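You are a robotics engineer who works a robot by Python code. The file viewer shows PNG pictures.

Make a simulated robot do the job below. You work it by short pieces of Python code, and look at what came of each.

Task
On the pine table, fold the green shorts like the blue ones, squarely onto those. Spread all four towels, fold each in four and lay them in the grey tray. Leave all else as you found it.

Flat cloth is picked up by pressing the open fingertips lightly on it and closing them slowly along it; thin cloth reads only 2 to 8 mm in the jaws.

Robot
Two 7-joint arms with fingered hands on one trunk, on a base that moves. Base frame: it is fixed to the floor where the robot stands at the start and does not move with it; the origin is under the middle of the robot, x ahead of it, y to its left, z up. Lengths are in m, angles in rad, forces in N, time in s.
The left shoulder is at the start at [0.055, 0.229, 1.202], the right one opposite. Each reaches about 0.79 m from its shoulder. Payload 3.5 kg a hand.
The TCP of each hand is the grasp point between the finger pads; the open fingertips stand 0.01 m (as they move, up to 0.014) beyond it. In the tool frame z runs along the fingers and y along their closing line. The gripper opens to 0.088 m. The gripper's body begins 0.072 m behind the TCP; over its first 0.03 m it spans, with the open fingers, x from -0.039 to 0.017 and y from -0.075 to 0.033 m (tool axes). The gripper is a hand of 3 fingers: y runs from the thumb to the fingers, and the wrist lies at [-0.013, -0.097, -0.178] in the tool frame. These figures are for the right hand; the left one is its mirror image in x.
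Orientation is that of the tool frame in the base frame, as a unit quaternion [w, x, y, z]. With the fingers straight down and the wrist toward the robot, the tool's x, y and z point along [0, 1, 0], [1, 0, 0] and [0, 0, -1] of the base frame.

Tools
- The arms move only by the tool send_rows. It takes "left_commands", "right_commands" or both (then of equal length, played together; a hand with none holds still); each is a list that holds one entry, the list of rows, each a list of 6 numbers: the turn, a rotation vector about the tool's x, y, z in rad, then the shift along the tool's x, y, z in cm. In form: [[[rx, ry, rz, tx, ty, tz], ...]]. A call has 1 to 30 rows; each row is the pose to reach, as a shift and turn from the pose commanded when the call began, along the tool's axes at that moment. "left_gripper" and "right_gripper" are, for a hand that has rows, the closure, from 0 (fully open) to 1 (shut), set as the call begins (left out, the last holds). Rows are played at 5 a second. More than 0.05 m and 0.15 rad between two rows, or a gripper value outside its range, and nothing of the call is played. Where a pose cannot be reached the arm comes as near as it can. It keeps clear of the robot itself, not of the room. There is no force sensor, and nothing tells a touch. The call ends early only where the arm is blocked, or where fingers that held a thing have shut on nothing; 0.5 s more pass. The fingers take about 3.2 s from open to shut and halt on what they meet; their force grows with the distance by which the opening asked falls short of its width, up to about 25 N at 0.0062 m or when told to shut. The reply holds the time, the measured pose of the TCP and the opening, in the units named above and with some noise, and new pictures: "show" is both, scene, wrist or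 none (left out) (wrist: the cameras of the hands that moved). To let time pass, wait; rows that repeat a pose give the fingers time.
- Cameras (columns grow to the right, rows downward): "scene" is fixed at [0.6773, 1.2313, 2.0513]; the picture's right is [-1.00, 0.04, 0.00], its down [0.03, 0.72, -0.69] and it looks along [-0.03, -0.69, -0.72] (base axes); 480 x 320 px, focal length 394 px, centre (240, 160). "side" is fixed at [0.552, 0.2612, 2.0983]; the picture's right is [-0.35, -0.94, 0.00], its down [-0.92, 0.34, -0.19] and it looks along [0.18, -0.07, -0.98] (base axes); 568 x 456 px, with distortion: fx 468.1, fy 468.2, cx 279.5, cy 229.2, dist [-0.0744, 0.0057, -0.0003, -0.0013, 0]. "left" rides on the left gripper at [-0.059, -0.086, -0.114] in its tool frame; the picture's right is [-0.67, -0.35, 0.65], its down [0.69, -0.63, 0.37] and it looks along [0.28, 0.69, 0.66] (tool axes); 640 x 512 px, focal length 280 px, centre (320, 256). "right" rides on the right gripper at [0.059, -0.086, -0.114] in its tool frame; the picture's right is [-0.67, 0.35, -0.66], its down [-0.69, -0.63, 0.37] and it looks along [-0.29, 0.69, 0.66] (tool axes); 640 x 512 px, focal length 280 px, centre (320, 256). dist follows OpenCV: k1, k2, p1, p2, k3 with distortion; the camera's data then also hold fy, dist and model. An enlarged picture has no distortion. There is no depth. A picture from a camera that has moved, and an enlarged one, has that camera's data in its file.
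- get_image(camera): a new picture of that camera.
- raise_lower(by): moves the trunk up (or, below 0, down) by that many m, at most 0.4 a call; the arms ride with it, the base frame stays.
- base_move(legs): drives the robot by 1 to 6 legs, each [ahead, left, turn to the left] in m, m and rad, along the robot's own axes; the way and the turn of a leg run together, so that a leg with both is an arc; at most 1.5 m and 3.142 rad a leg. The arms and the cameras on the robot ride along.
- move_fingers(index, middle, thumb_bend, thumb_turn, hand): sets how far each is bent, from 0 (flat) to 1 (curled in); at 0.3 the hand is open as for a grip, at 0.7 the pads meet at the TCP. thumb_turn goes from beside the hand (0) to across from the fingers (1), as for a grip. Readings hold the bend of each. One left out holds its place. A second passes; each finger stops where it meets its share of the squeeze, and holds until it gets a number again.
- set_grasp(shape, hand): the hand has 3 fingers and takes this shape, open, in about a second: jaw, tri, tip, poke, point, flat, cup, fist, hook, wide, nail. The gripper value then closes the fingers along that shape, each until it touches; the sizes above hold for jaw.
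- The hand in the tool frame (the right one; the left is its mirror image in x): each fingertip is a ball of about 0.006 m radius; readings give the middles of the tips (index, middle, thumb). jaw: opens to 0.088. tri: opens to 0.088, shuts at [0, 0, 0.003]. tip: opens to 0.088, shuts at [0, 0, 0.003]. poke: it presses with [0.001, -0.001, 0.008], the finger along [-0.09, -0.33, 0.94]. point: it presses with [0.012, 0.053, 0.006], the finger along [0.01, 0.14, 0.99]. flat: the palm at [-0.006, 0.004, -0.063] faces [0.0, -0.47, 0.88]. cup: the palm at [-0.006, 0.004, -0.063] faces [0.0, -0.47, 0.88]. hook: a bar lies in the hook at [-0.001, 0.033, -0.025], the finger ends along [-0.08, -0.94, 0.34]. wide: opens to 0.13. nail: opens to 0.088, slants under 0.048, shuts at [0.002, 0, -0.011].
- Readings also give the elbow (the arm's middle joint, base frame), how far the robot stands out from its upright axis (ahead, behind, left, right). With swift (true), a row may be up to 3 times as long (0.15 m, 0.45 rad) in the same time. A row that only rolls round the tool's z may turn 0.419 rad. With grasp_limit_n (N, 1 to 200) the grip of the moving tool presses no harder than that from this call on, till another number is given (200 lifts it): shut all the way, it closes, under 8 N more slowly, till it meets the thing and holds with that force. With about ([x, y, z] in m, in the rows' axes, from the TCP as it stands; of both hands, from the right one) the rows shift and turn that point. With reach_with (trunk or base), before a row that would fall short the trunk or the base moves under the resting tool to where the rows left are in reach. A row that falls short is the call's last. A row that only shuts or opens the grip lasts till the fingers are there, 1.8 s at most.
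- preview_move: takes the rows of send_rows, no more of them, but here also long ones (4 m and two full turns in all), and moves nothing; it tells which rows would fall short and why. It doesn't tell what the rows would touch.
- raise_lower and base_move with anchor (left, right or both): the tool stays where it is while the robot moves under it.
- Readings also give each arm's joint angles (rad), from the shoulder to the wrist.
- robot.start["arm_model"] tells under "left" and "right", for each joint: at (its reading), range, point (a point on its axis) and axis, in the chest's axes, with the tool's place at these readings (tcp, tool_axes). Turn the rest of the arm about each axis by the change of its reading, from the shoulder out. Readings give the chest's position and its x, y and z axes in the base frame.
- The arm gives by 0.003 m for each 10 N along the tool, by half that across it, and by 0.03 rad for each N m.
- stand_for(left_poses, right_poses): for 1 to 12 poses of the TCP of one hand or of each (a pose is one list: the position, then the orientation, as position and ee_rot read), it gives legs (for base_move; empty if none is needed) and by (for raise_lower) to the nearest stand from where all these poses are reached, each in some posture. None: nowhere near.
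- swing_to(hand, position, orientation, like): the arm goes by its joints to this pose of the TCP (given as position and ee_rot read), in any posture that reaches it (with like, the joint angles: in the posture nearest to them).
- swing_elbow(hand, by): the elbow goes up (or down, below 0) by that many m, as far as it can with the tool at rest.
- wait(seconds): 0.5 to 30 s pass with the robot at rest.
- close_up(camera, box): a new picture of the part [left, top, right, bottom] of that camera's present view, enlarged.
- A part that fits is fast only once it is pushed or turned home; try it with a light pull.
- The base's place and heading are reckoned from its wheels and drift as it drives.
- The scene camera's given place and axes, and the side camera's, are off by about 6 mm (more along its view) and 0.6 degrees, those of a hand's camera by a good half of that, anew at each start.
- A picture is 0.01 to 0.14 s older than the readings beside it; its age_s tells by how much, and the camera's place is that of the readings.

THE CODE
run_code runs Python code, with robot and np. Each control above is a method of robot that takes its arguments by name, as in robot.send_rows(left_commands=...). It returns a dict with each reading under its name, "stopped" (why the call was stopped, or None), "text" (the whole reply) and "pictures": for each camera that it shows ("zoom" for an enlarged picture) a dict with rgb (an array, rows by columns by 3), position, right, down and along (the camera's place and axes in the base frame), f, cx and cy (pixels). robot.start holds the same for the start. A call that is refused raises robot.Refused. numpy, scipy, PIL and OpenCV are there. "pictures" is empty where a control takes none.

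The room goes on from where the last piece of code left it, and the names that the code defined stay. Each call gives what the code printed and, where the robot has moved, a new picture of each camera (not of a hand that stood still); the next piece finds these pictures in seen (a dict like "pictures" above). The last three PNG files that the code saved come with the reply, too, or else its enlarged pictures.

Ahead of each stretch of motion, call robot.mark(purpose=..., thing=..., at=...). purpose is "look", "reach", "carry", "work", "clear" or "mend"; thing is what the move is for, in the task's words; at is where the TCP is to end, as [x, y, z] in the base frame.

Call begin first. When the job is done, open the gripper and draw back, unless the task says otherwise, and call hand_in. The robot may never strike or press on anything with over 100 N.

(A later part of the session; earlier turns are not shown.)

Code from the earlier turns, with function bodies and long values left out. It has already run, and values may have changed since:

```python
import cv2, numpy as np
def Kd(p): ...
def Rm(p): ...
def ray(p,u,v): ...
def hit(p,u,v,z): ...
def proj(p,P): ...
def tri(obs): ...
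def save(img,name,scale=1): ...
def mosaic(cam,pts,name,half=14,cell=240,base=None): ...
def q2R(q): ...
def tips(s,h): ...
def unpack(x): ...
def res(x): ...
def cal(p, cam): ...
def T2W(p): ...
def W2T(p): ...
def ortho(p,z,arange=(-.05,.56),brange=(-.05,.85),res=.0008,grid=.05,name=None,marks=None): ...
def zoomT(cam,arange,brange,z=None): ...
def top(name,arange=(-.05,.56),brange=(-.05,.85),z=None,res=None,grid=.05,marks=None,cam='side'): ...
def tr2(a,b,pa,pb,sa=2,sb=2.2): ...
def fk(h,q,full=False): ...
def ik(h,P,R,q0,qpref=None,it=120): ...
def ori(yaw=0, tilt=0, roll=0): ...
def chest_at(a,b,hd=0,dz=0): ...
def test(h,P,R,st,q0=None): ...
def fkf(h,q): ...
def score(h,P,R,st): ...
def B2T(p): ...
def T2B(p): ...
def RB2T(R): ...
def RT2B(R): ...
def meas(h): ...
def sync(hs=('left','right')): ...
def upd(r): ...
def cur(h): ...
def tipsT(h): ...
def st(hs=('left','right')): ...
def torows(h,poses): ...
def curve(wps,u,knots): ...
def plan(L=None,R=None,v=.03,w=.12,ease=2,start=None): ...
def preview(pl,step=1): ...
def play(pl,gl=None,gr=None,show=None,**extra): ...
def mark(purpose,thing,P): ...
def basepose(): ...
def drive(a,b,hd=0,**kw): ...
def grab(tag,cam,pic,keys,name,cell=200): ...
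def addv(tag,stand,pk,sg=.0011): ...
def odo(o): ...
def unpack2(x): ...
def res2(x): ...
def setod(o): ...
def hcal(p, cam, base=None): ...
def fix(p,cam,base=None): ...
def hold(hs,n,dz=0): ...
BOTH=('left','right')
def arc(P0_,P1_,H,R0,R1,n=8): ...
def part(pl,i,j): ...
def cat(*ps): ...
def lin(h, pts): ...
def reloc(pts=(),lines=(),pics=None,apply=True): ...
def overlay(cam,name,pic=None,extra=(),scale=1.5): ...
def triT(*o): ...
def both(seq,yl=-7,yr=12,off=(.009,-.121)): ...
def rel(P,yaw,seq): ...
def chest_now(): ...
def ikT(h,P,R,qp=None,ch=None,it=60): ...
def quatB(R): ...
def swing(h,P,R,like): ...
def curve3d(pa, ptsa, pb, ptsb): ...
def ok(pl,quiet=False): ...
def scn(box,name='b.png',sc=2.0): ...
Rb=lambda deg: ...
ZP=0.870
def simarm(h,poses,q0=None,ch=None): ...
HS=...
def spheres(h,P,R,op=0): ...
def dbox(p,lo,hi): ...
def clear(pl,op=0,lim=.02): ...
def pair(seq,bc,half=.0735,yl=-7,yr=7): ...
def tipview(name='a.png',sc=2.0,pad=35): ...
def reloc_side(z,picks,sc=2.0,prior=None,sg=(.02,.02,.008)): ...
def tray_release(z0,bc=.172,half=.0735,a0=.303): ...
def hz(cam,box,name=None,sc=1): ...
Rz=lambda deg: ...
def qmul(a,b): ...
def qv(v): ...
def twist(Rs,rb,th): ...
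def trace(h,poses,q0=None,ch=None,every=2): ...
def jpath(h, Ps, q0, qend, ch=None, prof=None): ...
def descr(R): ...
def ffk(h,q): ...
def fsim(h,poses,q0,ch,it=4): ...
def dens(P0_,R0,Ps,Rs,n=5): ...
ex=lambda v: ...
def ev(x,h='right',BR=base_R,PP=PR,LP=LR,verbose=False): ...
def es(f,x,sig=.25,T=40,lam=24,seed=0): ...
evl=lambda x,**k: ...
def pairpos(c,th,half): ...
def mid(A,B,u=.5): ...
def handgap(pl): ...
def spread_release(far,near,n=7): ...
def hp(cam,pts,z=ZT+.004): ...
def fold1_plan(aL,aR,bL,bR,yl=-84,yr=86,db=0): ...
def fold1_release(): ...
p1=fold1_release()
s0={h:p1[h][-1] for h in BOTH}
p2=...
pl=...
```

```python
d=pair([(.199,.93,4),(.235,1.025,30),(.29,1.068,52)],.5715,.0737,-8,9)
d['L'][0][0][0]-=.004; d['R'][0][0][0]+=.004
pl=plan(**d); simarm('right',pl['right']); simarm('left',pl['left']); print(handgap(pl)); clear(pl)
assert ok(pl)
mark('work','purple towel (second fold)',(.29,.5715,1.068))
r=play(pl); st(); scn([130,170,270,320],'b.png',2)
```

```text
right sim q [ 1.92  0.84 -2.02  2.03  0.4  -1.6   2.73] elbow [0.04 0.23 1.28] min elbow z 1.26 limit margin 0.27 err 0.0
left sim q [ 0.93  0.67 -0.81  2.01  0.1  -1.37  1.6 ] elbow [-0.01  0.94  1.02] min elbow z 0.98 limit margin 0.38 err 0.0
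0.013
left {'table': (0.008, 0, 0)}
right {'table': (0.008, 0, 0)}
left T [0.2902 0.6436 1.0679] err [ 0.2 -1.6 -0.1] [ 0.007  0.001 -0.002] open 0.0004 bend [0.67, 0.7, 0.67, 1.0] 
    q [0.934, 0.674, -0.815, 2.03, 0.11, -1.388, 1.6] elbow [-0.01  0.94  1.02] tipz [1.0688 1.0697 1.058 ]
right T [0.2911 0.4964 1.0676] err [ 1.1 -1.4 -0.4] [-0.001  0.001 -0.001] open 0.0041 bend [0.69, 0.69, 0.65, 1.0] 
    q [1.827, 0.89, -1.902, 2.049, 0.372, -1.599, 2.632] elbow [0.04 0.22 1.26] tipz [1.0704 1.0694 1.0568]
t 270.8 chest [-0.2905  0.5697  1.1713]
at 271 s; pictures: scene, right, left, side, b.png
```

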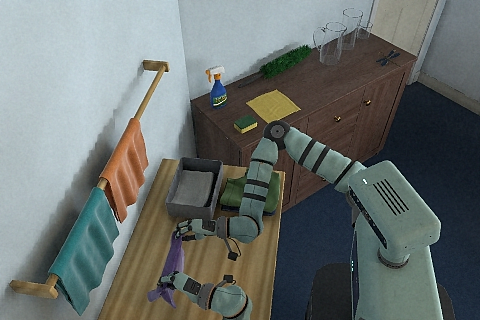

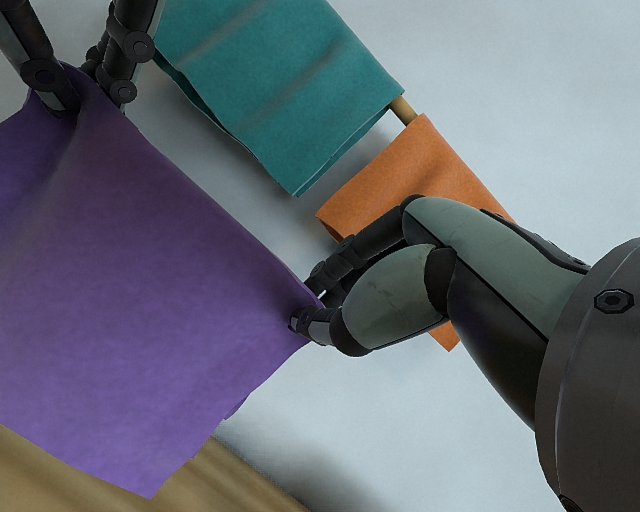

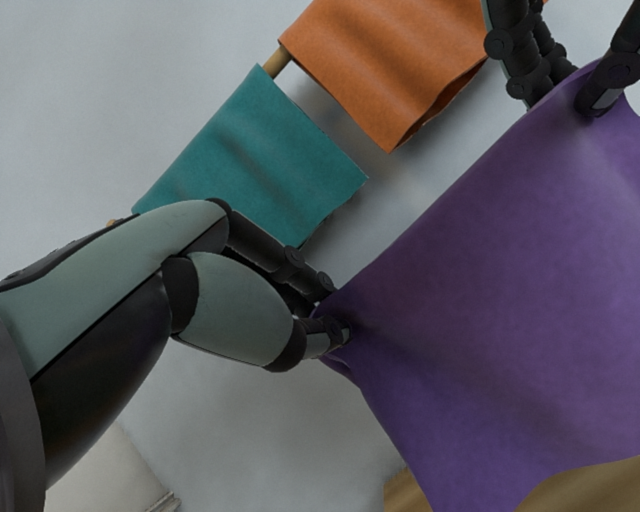

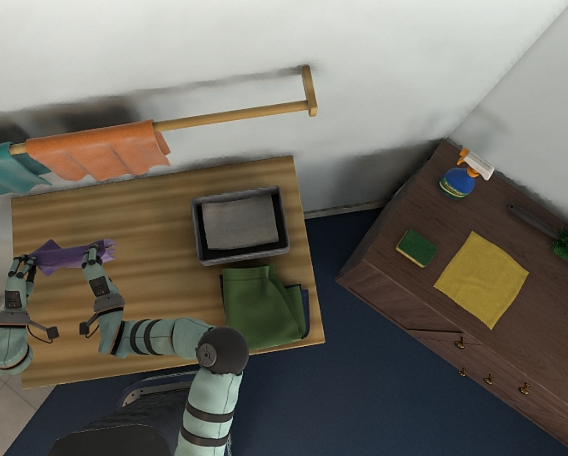

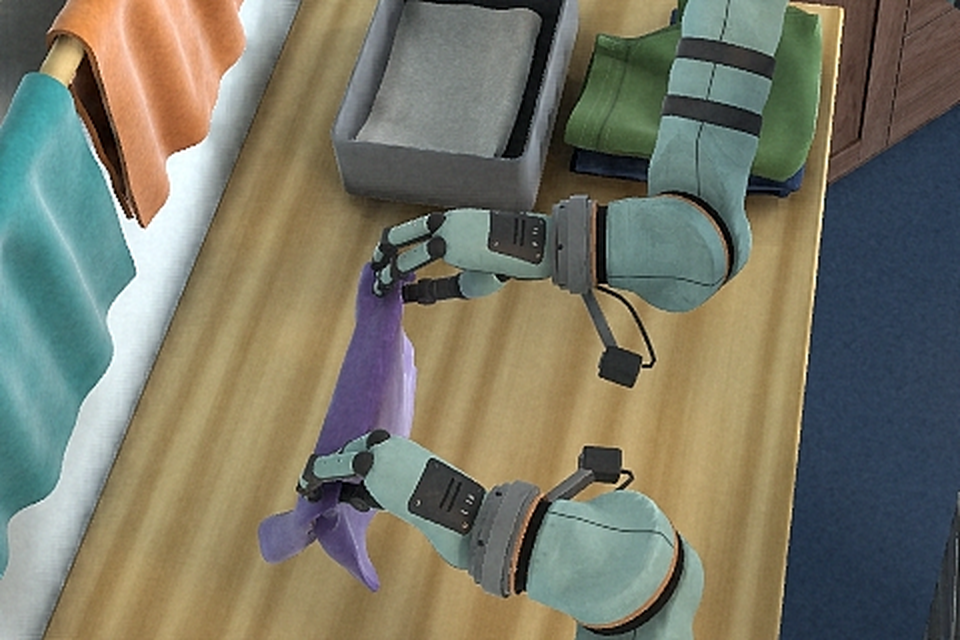

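```python
mark('carry','purple towel',(.30,.17,1.068))
drive(-.29,.167); st()
z=tipview('a.png',pad=40); scn([140,130,260,240],'b.png',2)
```

```text
base [-0.2865  0.1667  0.008 ]
left T [0.3011 0.2429 1.0676] err [0. 0. 0.] [0. 0. 0.] open 0.0003 bend [0.67, 0.7, 0.67, 1.0] 
    q [0.934, 0.672, -0.813, 2.03, 0.11, -1.388, 1.604] elbow [-0.    0.54  1.02] tipz [1.0685 1.0693 1.0577]
right T [0.3021 0.0958 1.0669] err [0. 0. 0.] [0. 0. 0.] open 0.003 bend [0.69, 0.7, 0.66, 1.0] 
    q [1.824, 0.89, -1.902, 2.047, 0.368, -1.602, 2.634] elbow [ 0.05 -0.18  1.26] tipz [1.0691 1.0687 1.0561]
t 274.2 chest [-0.2797  0.1682  1.1713]
at 275 s; pictures: scene, right, left, side, a.png, b.png
```

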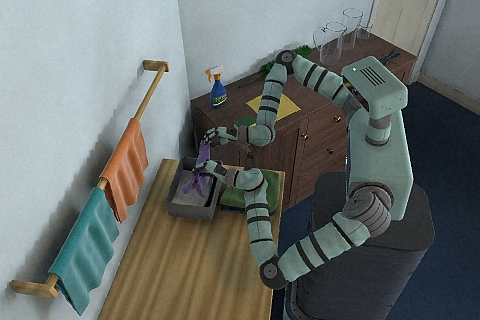

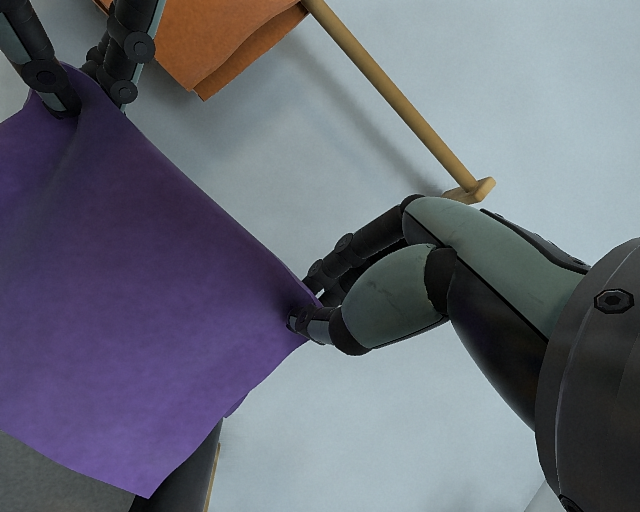

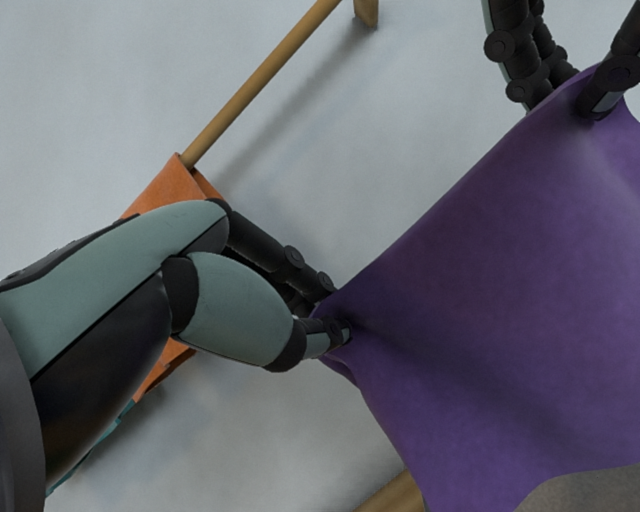

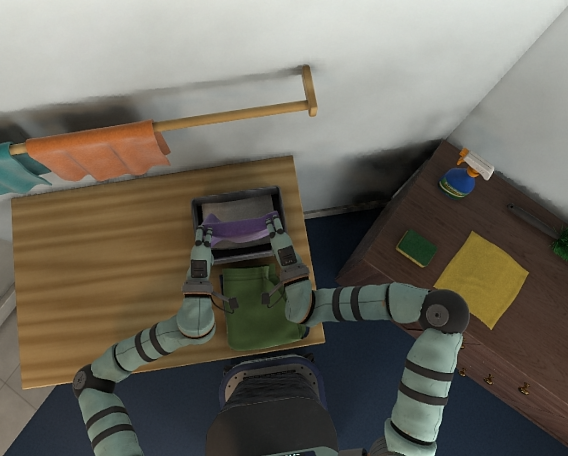

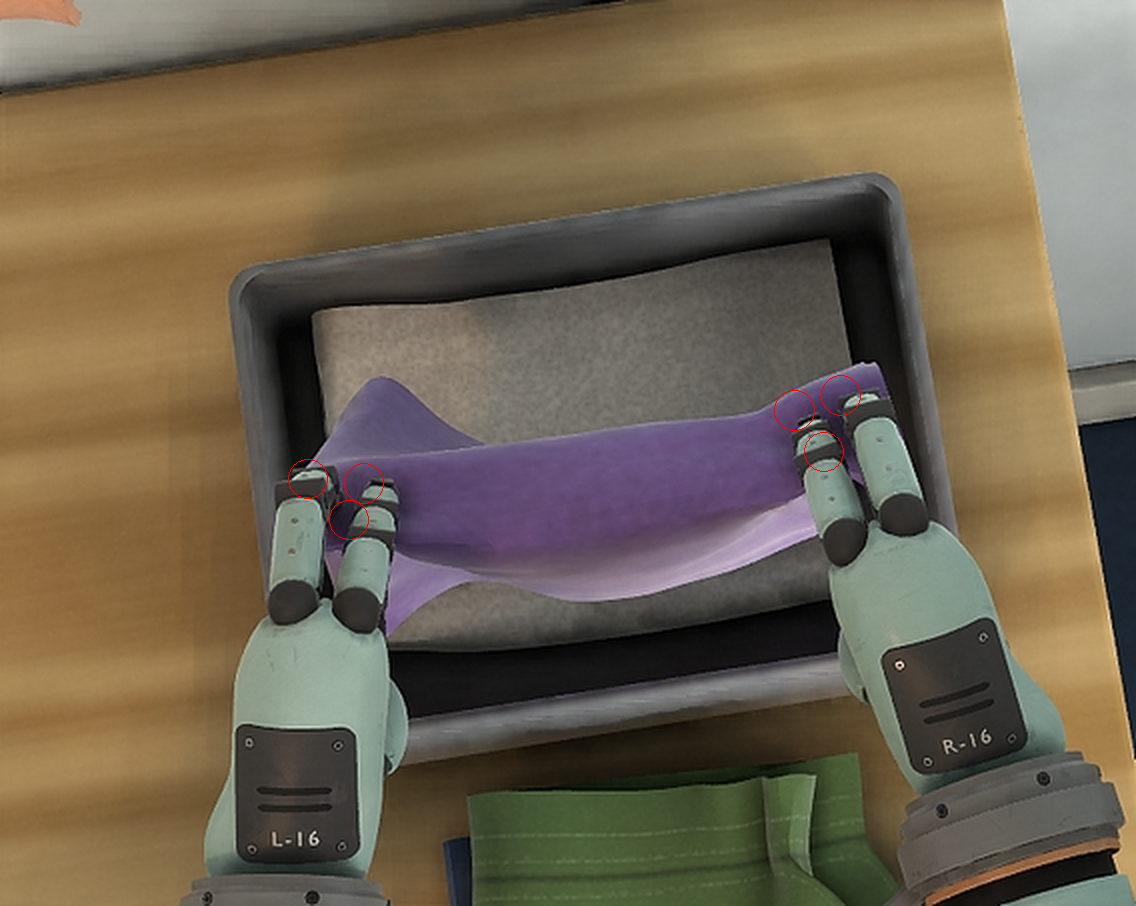

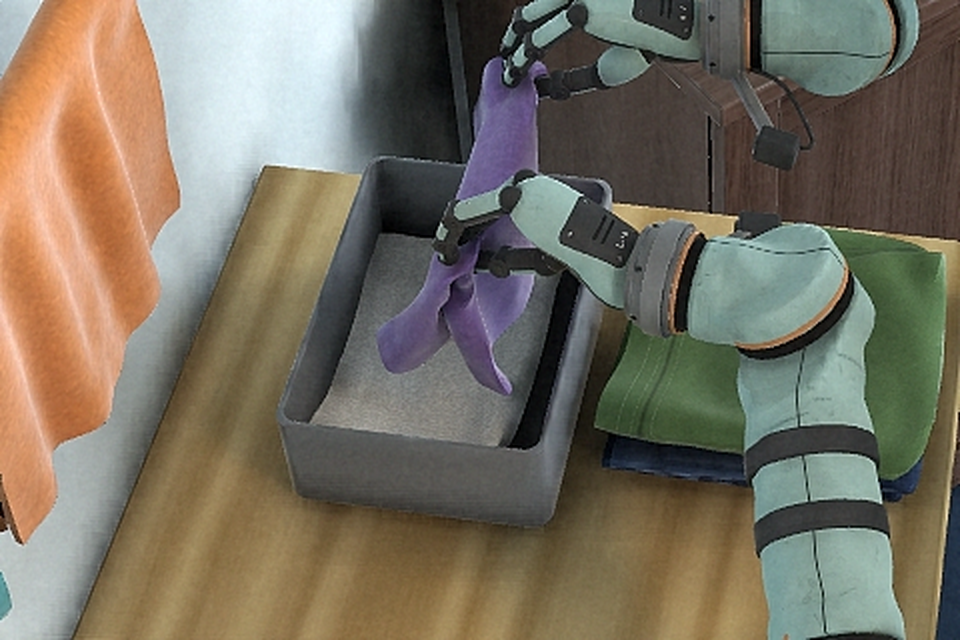

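```python
reloc_side(z,{('left',1):(315,483),('left',0):(378,493),('right',0):(807,425),('right',1):(857,404)})
st()
pl=plan(**pair([(.38,1.076,58),(.43,1.078,62),(.463,1.066,62),(.464,1.014,56),(.43,.999,50)],.171,.0737,-8,9))
simarm('right',pl['right']); simarm('left',pl['left']); print(handgap(pl)); clear(pl)
assert ok(pl)
mark('carry','purple towel',(.43,.171,.999))
r=play(pl); st(); z=tipview('a.png',pad=40); scn([130,130,250,240],'b.png',2)
```

```text
odo [ 0.0028 -0.0115 -0.017 ] -> [ 0.0005 -0.0131 -0.0224] [ 1.4  1.  -0.6 -0.4  0.  -1.1 -0.8  0.5 -0.1 -0.1 -0.7]
left T [0.2982 0.2396 1.0676] err [0. 0. 0.] [0. 0. 0.] open 0.0003 bend [0.67, 0.7, 0.67, 1.0] 
    q [0.934, 0.672, -0.813, 2.03, 0.11, -1.388, 1.604] elbow [-0.    0.54  1.02] tipz [1.0685 1.0693 1.0577]
right T [0.2983 0.0925 1.0669] err [0. 0. 0.] [0. 0. 0.] open 0.003 bend [0.69, 0.7, 0.66, 1.0] 
    q [1.824, 0.89, -1.902, 2.047, 0.368, -1.602, 2.634] elbow [ 0.04 -0.19  1.26] tipz [1.0691 1.0687 1.0561]
t 274.2 chest [-0.283   0.1681  1.1713]
right sim q [ 1.73  0.6  -2.01  1.33  0.13 -1.08  2.67] elbow [ 0.07 -0.12  1.2 ] min elbow z 1.19 limit margin 0.24 err 0.0
left sim q [ 1.1   0.55 -0.94  1.33 -0.15 -0.86  1.7 ] elbow [0.03 0.49 1.05] min elbow z 1.03 limit margin 0.53 err 0.0
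0.029
left {'orange': (0.018, 5, 9)}
right {}
left T [0.4295 0.2462 0.9997] err [-0.5  1.5  0.7] [ 0.002 -0.001 -0.006] open 0.0001 bend [0.67, 0.7, 0.67, 1.0] 
    q [1.101, 0.559, -0.946, 1.361, -0.14, -0.876, 1.702] elbow [0.03 0.49 1.05] tipz [1.0007 1.0005 0.9892]
right T [0.4293 0.099  1.0006] err [-0.7  1.7  1.6] [-0.002 -0.002  0.003] open 0.0025 bend [0.7, 0.7, 0.66, 1.0] 
    q [1.621, 0.654, -1.812, 1.365, 0.072, -1.072, 2.492] elbow [ 0.07 -0.14  1.18] tipz [1.0034 1.0022 0.9908]
t 278.4 chest [-0.2821  0.1695  1.1709]
at 279 s; pictures: scene, right, left, side, a.png, b.png
```

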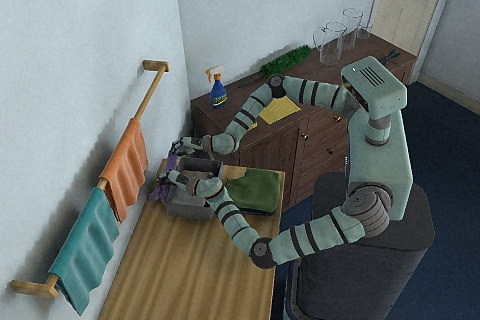

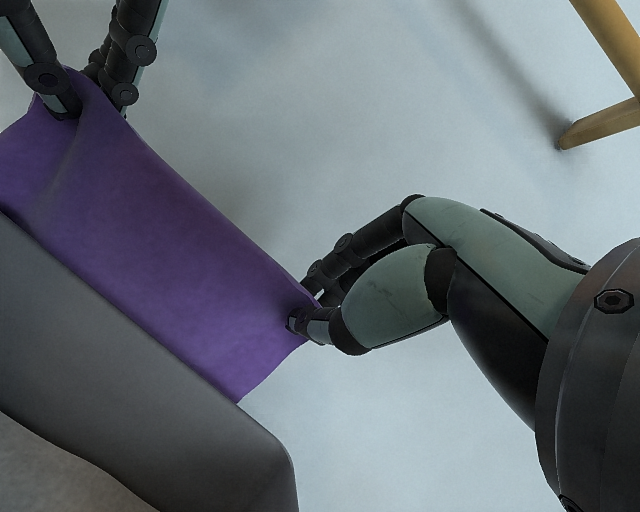

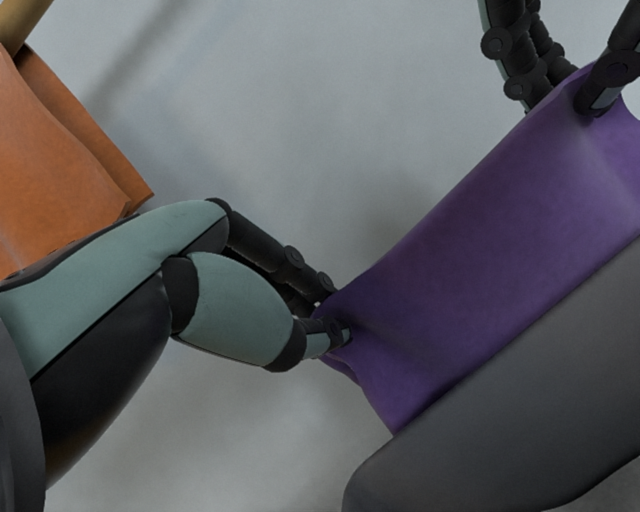

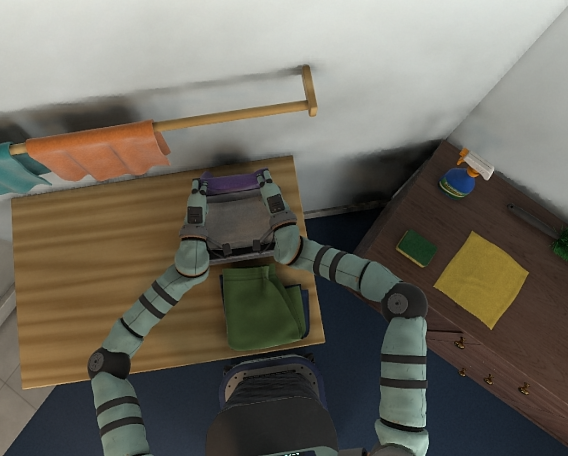

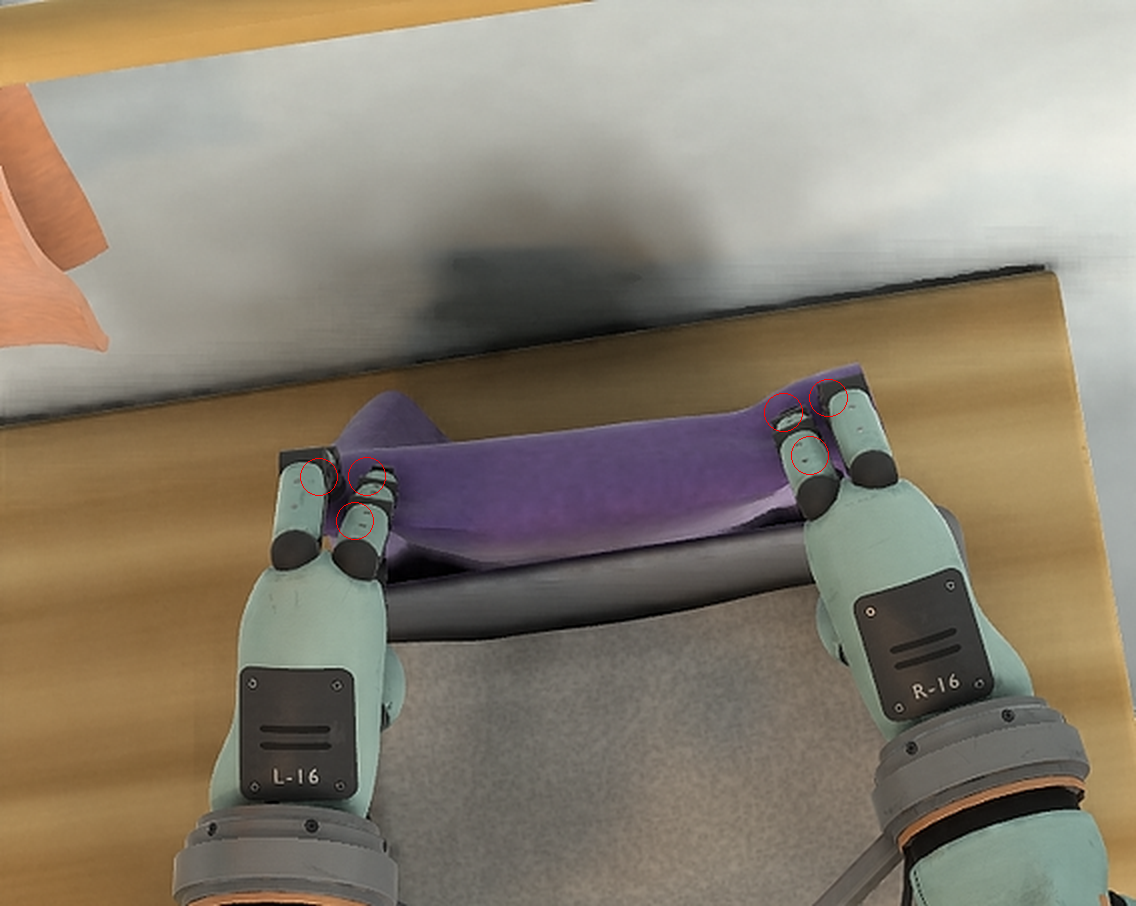

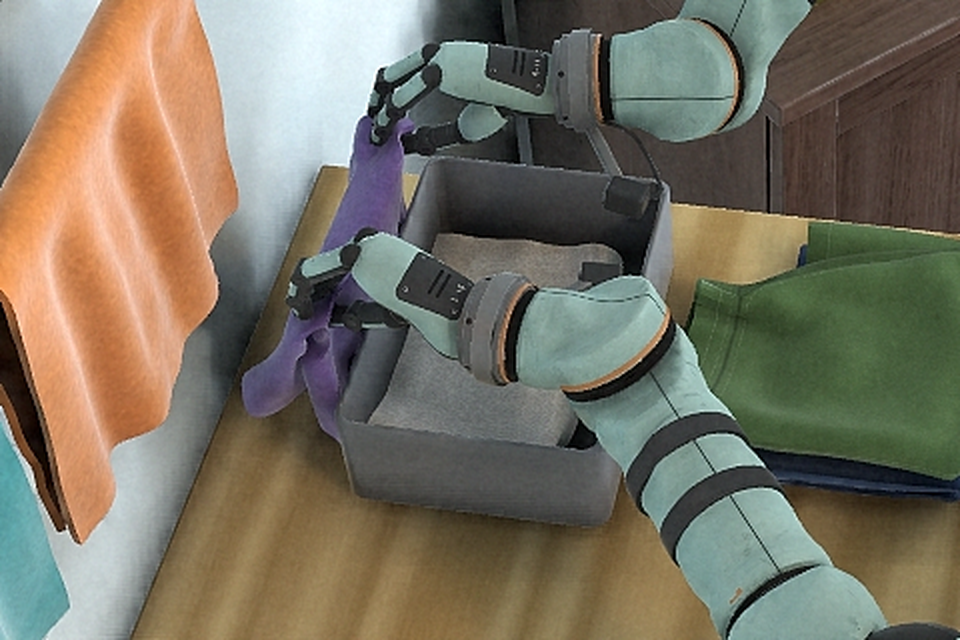

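```python
A0,Z0=.296,.914
pl=plan(**pair([(.39,.989,42),(.343,.967,24),(.311,.94,5),(A0,Z0,-8)],.172,.0737,-8,9),v=.022)
simarm('right',pl['right']); simarm('left',pl['left']); print(handgap(pl)); clear(pl)
def tray_release(z0,bc=.172,half=.0737,a0=.303):
    seq=[(a0,z0+.001,-8),(a0,z0+.003,-8),(a0-.001,z0+.006,-9),(a0-.002,z0+.010,-9),(a0-.003,z0+.015,-8),(a0-.004,z0+.022,-7),(a0-.004,z0+.034,-5),(a0-.004,z0+.052,-2),(a0-.004,z0+.075,0)]
    d=pair(seq,bc,half,-8,9); return {'left':[(np.array(p),r_) for p,r_ in d['L']],'right':[(np.array(p),r_) for p,r_ in d['R']]}
clear(tray_release(Z0,a0=A0),op=.017); print(handgap(tray_release(Z0,a0=A0)))
assert ok(pl)
mark('carry','purple towel',(A0,.172,Z0))
r=play(pl); st(); top('a.png',(.2,.47),(.0,.34),z=.895); scn([150,140,250,230],'b.png',2)
```

```text
right sim q [ 1.91  0.62 -2.05  1.44  1.65 -0.79  1.42] elbow [ 0.07 -0.11  1.26] min elbow z 1.18 limit margin 0.51 err 0.0
left sim q [ 1.21  0.59 -0.95  1.45  1.3  -1.62  1.35] elbow [0.05 0.49 1.08] min elbow z 1.05 limit margin 0.85 err 0.0
0.007
left {'nearwall': (0.013, 10, 2)}
right {'nearwall': (0.013, 10, 2)}
left {'nearwall': (0.003, 3, 1)}
right {'nearwall': (0.004, 4, 1)}
0.006
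left T [0.2953 0.2461 0.9153] err [-0.7  0.4  1.3] [ 0.001 -0.002 -0.005] open 0.0 bend [0.7, 0.71, 0.67, 1.0] 
    q [1.211, 0.593, -0.946, 1.464, 1.307, -1.627, 1.356] elbow [0.05 0.49 1.08] tipz [0.9112 0.9119 0.9137]
right T [0.2948 0.0995 0.9159] err [-1.2  1.2  1.9] [-0.003 -0.004  0.002] open 0.0022 bend [0.71, 0.71, 0.65, 1.0] 
    q [1.908, 0.635, -2.037, 1.461, 1.627, -0.805, 1.447] elbow [ 0.06 -0.11  1.26] tipz [0.912  0.912  0.9148]
t 282.0 chest [-0.2825  0.1693  1.1717]
at 282 s; pictures: scene, right, left, side, a.png, b.png
```

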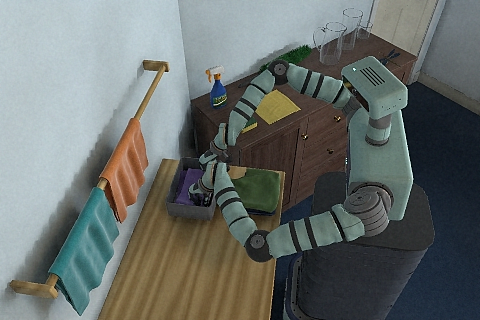

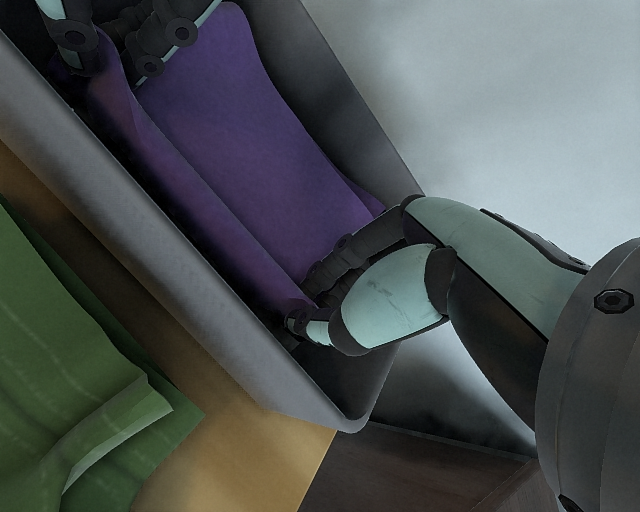

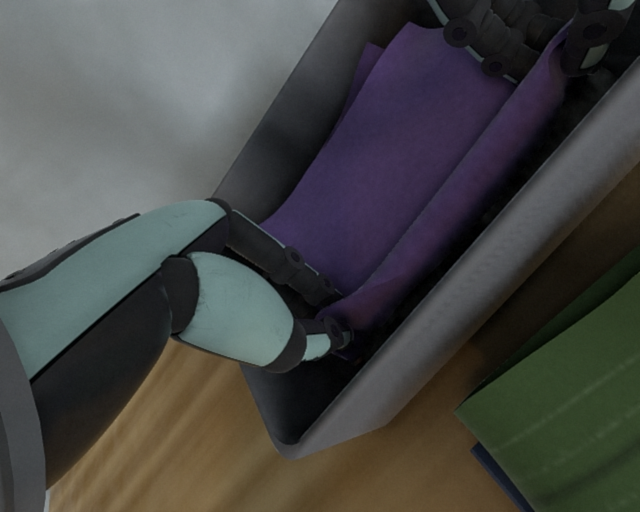

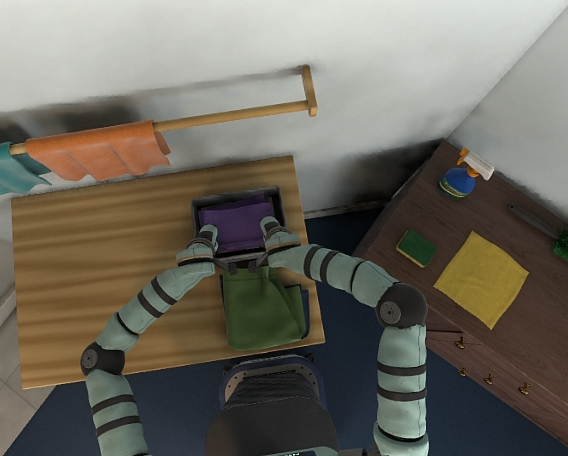

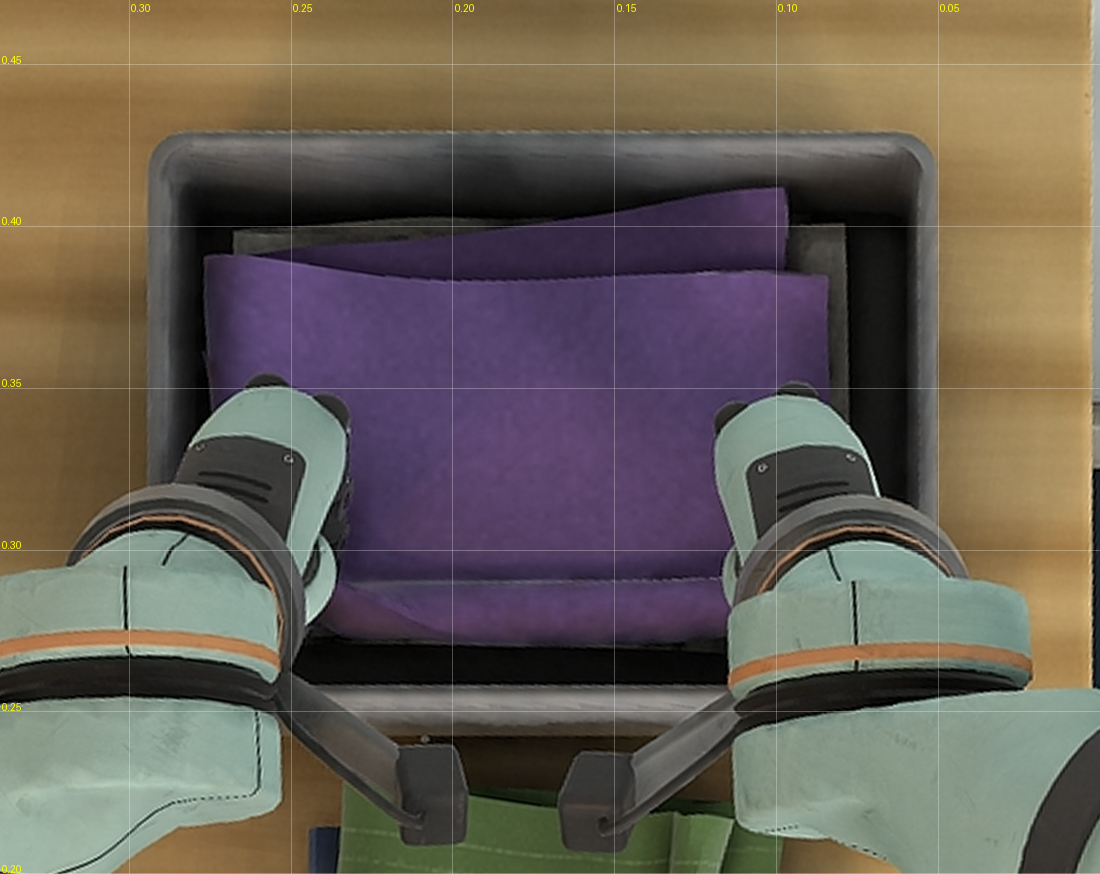

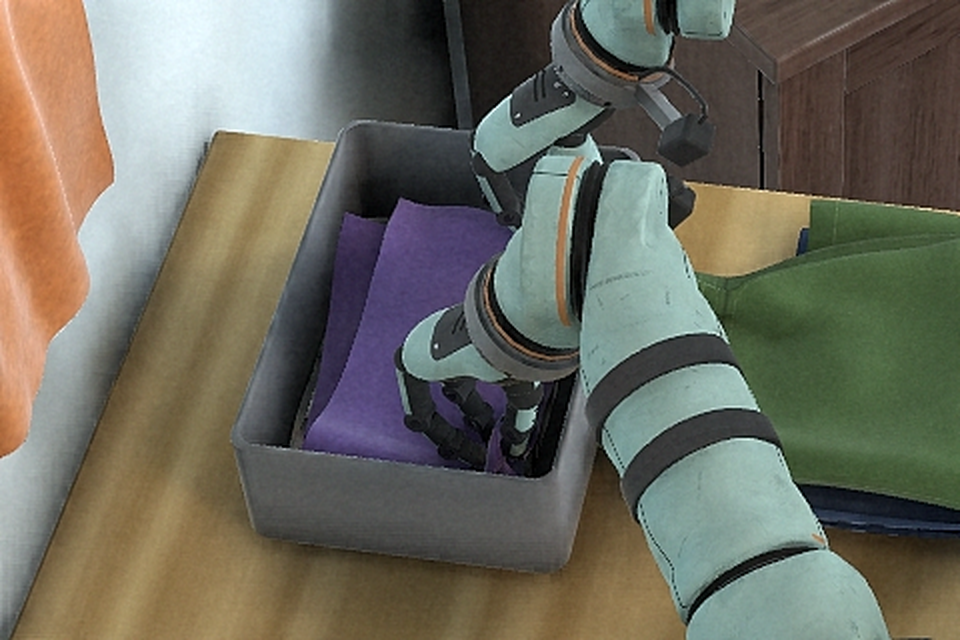

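```python
pl=tray_release(Z0,a0=A0)
zr=[.909,.908,.908,.909,.912,.92,.94,.963,.989]; ar=[0,0,.001,.002,.003,.003,.001,-.002,-.004]
pl['right']=[(np.array([A0+da,P[1],z]),R) for (P,R),z,da in zip(pl['right'],zr,ar)]
s0={h:pl[h][-1] for h in BOTH}
p2=plan(L=[((.27,.27,1.04),ori(-12,12))],R=[((.27,.085,1.04),ori(10,12))],start=s0,ease=1)
pl=cat(pl,p2); clear(pl,op=.017); print(handgap(pl))
assert ok(pl)
mark('clear','purple towel',(.27,.18,1.04))
r=play(pl,gl=.55,gr=.55); st(); top('a.png',(.2,.47),(.0,.34),z=.90); scn([150,140,250,230],'b.png',2)
```

```text
left {'nearwall': (0.003, 3, 1)}
right {'nearwall': (0.005, 0, 1)}
0.007
left T [0.2697 0.2711 1.0404] err [-0.3  1.1  0.4] [-0.    -0.001  0.001] open 0.039 bend [0.52, 0.52, 0.53, 1.0] 
    q [1.208, 0.85, -0.817, 1.943, 1.218, -1.67, 1.494] elbow [0.02 0.56 1.12] tipz [1.0429 1.0421 1.0316]
right T [0.2695 0.0862 1.0413] err [-0.5  1.2  1.3] [-0.001 -0.002 -0.002] open 0.0392 bend [0.52, 0.52, 0.53, 1.0] 
    q [2.159, 0.909, -2.037, 1.93, 1.157, -0.93, 1.967] elbow [ 0.02 -0.17  1.34] tipz [1.0435 1.0427 1.0325]
t 285.8 chest [-0.2826  0.1695  1.1709]
at 286 s; pictures: scene, right, left, side, a.png, b.png
```

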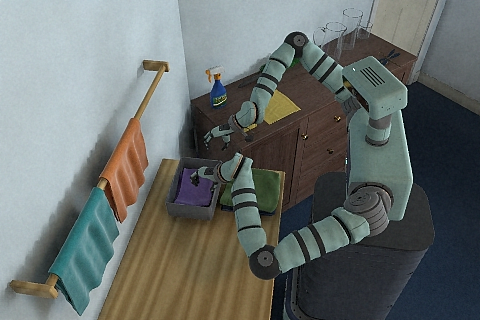

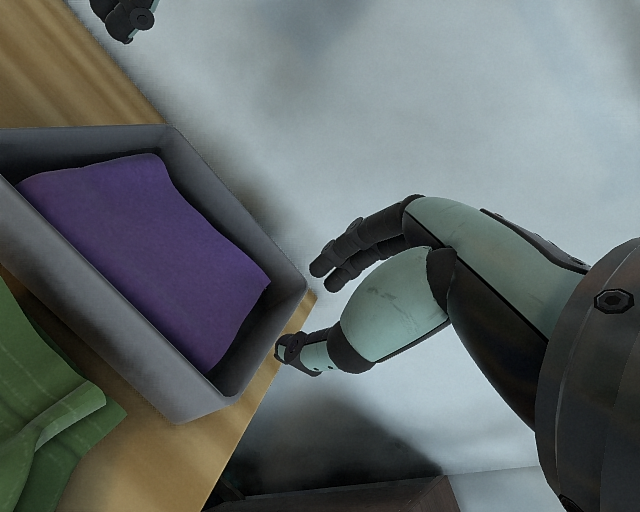

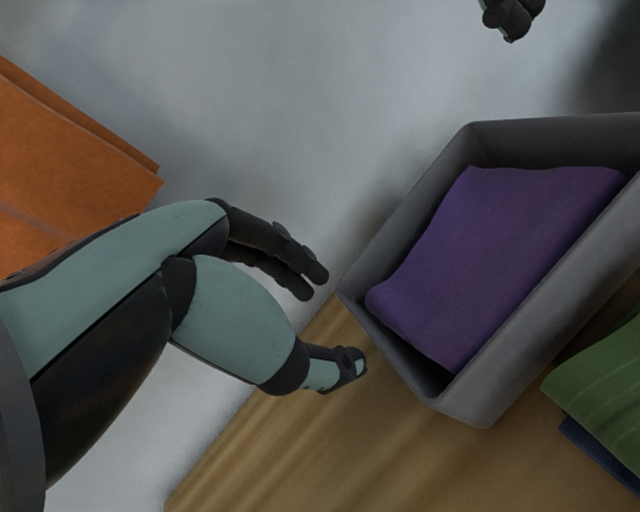

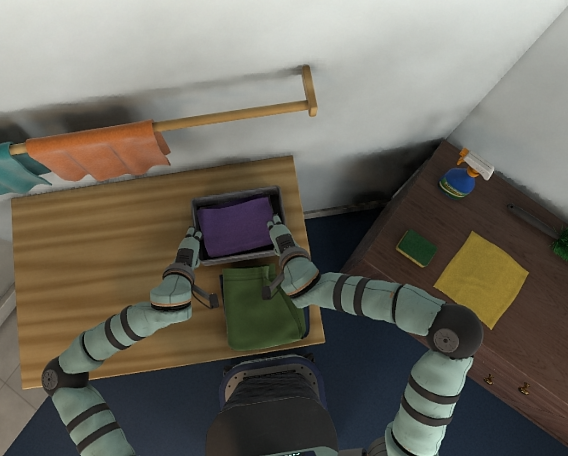

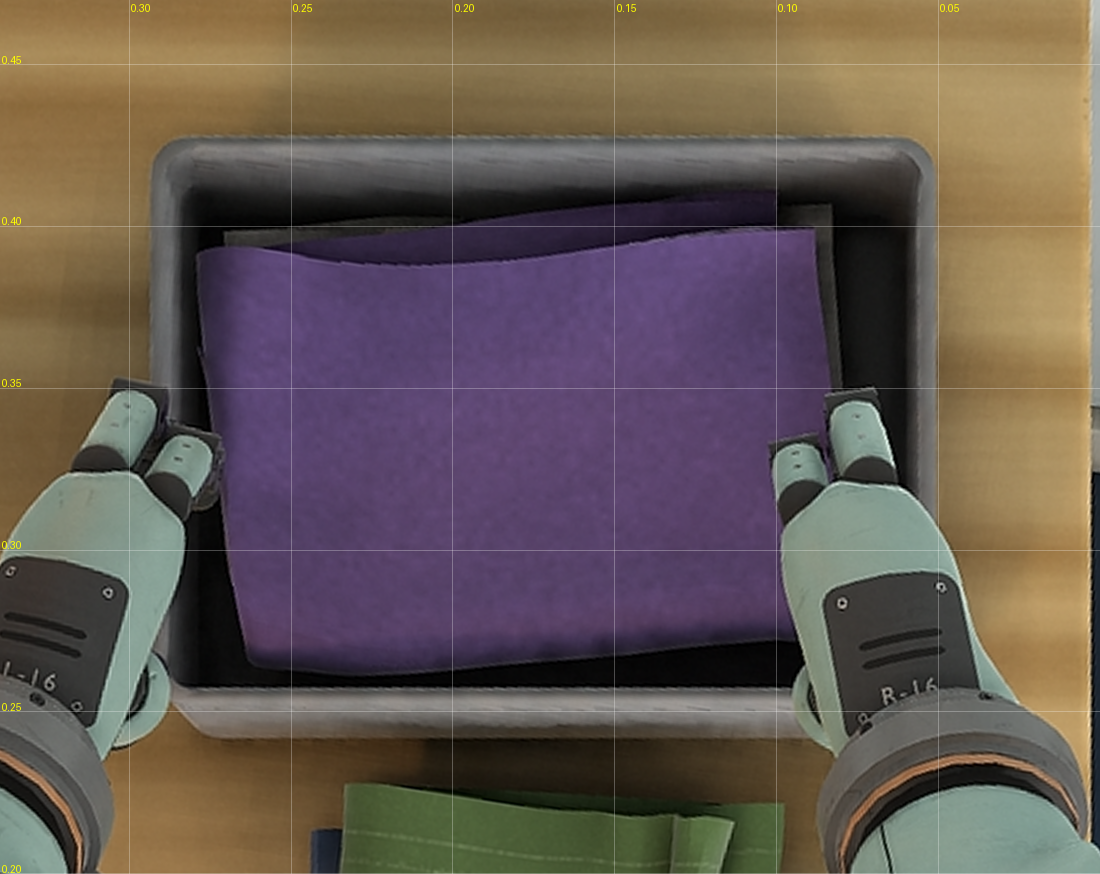

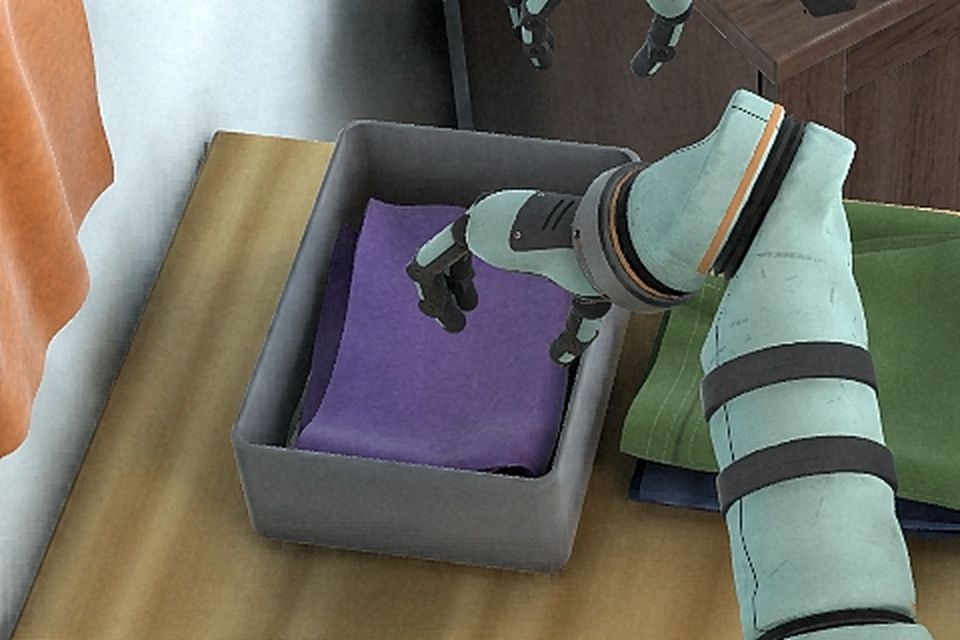

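```python
zs=scn([70,140,160,240],'a.png',2.2)
zd=cal(robot.close_up(camera='side',box=[0,105,180,215])['pictures']['zoom'],'side'); save(zd['rgb'],'b.png',2)
zl=hz('left',[0,40,200,280],'c.png',1.5)
print(zs['rgb'].shape,zd['rgb'].shape,zl['rgb'].shape)
```

```text
(320, 480, 3) (453, 568, 3) (512, 640, 3)
at 286 s; pictures: a.png, b.png, c.png
```

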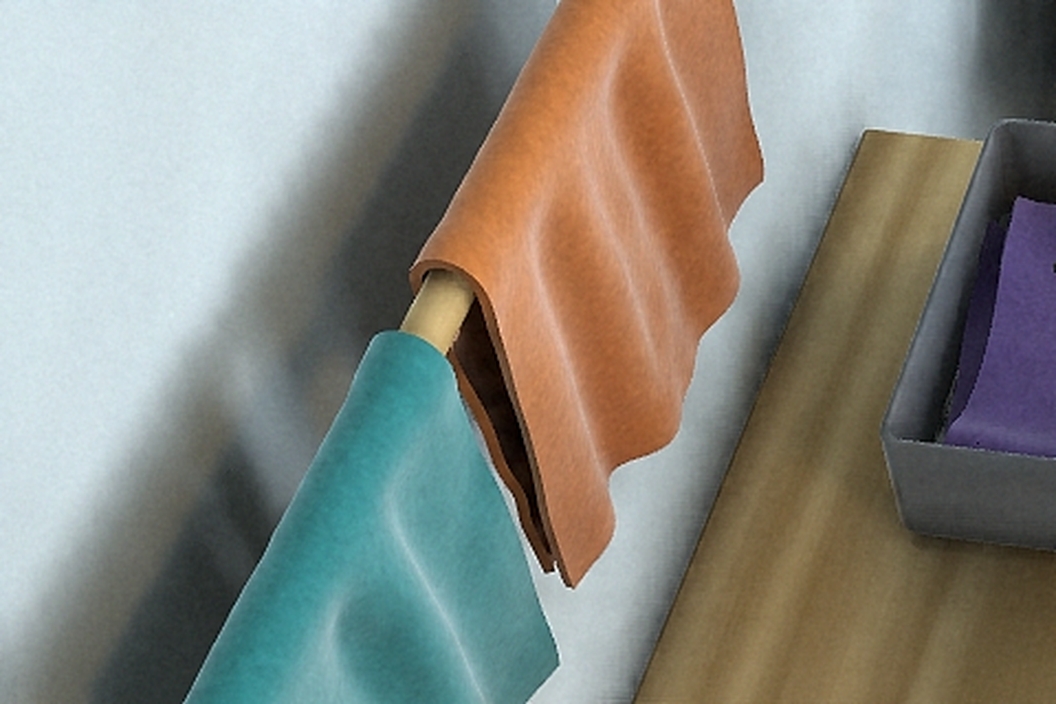

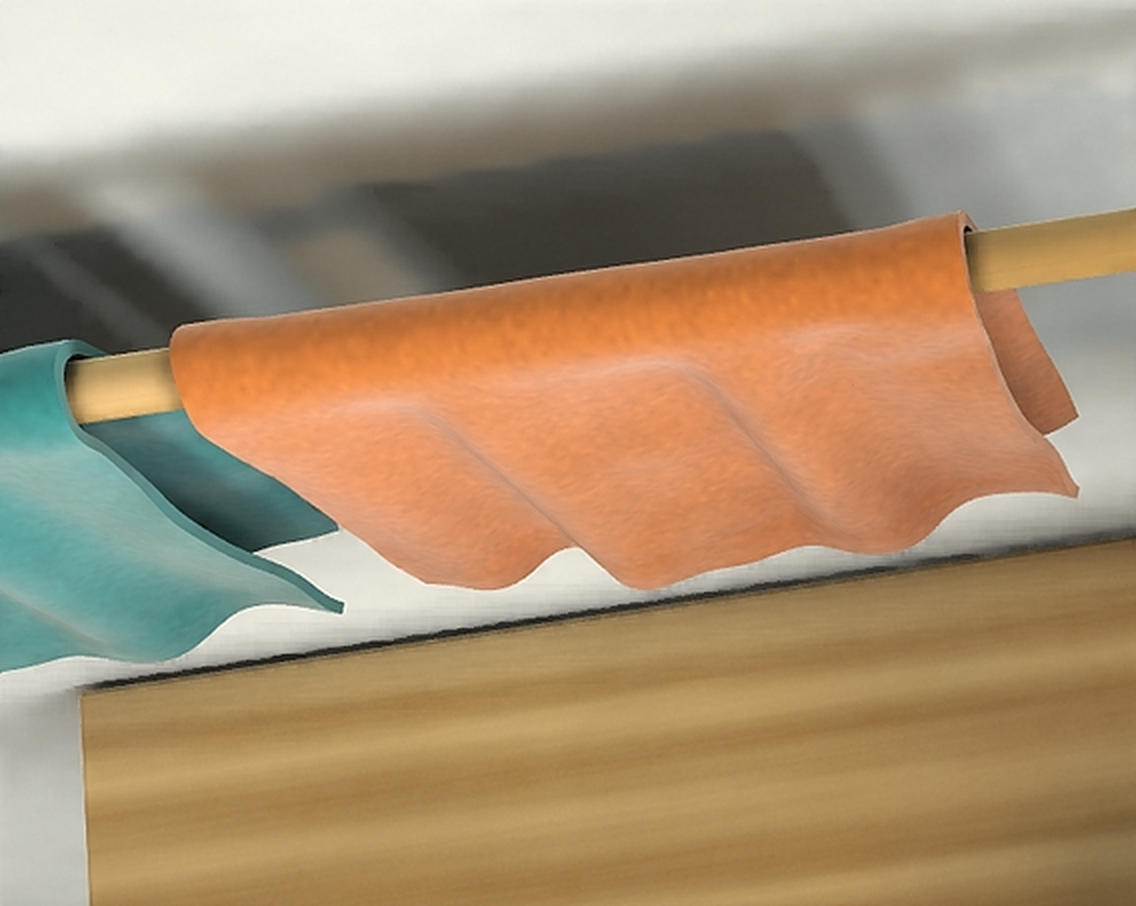

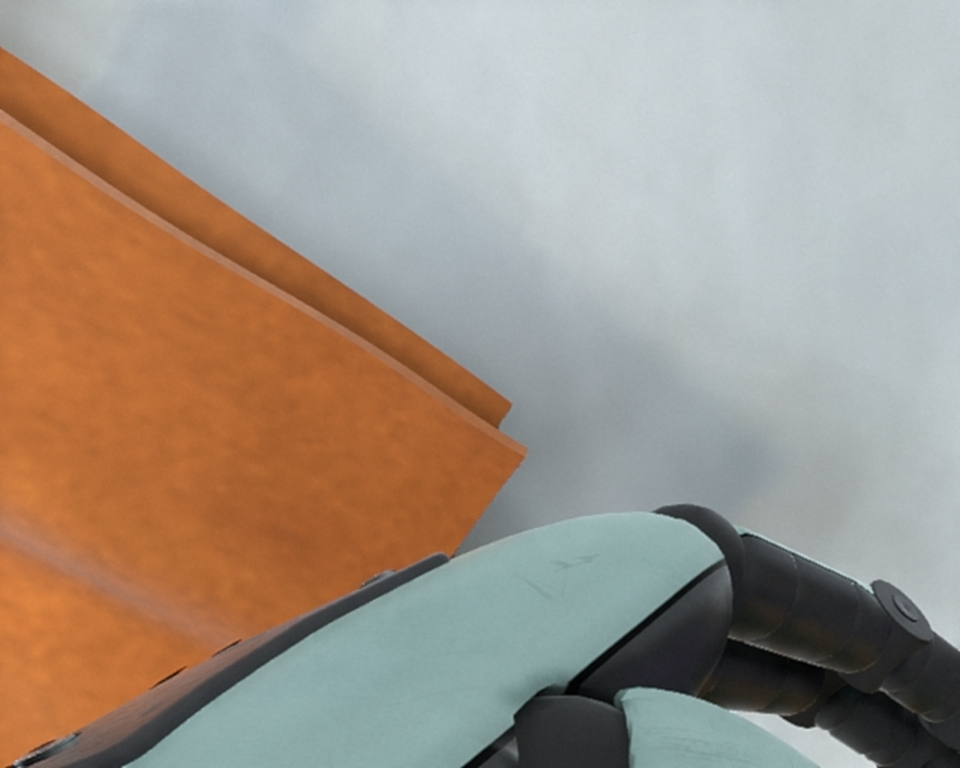

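```python
print('FR',triT((zs,763/2.2,180/2.2),(zd,1078/2,493/2)),triT((zd,1078/2,493/2),(zl,526/1.5,452/1.5)))
print('BR',triT((zd,1078/2,417/2),(zl,511/1.5,405/1.5)))
print('FL',triT((zs,572/2.2,588/2.2),(zd,428/2,582/2)))
hem_d=np.array([(1078,493),(1020,491),(970,500),(920,545),(880,555),(810,546),(720,568),(645,590),(610,573),(572,547),(535,565),(495,590),(428,582)])/2
hem_s=np.array([(763,180),(745,203),(728,232),(738,270),(735,300),(700,338),(690,380),(680,430),(660,450),(618,468),(609,490),(613,530),(600,555),(572,588)])/2.2
curve3d(zd,hem_d,zs,hem_s)
print('teal FR',triT((zs,558/2.2,665/2.2),(zd,342/2,608/2)))
for v,u in [(570,548),(520,520),(470,497)]:
    print('back left edge at b=.52',np.round([W2T(zs['position']+t*ray(zs,u/2.2,v/2.2)) for t in np.linspace(.8,1.4,601)][int(np.argmin([abs(W2T(zs['position']+t*ray(zs,u/2.2,v/2.2))[1]-.52) for t in np.linspace(.8,1.4,601)]))],3))
```

```text
FR (array([0.4383, 0.291 , 1.137 ]), [0.001, 0.001]) (array([0.4387, 0.2916, 1.1384]), [0.0008, 0.0008])
BR (array([0.463 , 0.287 , 1.1486]), [0.0012, 0.0012])
FL (array([0.4401, 0.5202, 1.1422]), [0.0002, 0.0002])
(539, 246) [0.4419 0.2923 1.1303] 0.0
(510, 246) [0.4471 0.3135 1.127 ] 0.0
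(485, 250) [0.4907 0.3573 1.0107] 0.0001
(460, 272) [0.4313 0.3504 1.1304] 0.0
(440, 278) [0.4255 0.362  1.1421] 0.0
(405, 273) [0.4094 0.3686 1.2047] 0.0
(360, 284) [0.3963 0.39   1.2322] 0.0
(322, 295) [0.3837 0.4059 1.2568] 0.0
(305, 286) [0.4326 0.4557 1.1451] 0.0001
(286, 274) [0.4646 0.4879 1.0909] 0.0004
(268, 282) [0.433  0.4749 1.1625] 0.0
(248, 295) [0.4323 0.4958 1.1457] 0.0
(214, 291) [0.4401 0.5202 1.1422] 0.0002
teal FR (array([0.4357, 0.5525, 1.1378]), [0.0012, 0.0012])
Traceback (most recent call last):
  File "code110", line 9, in <module>
    print('back left edge at b=.52',np.round([W2T(zs['position']+t*ray(zs,u/2.2,v/2.2)) for t in np.linspace(.8,1.4,601)][int(np.argmin([abs(W2T(zs['position']+t*ray(zs,u/2.2,v/2.2))[1]-.52) for t in np.linspace(.8,1.4,601)]))],3))
                                                                 ~^~~~~~~~~~~~~~~~~~~~
TypeError: can't multiply sequence by non-int of type 'numpy.float64'
at 286 s; pictures: none, as the robot has not moved
```

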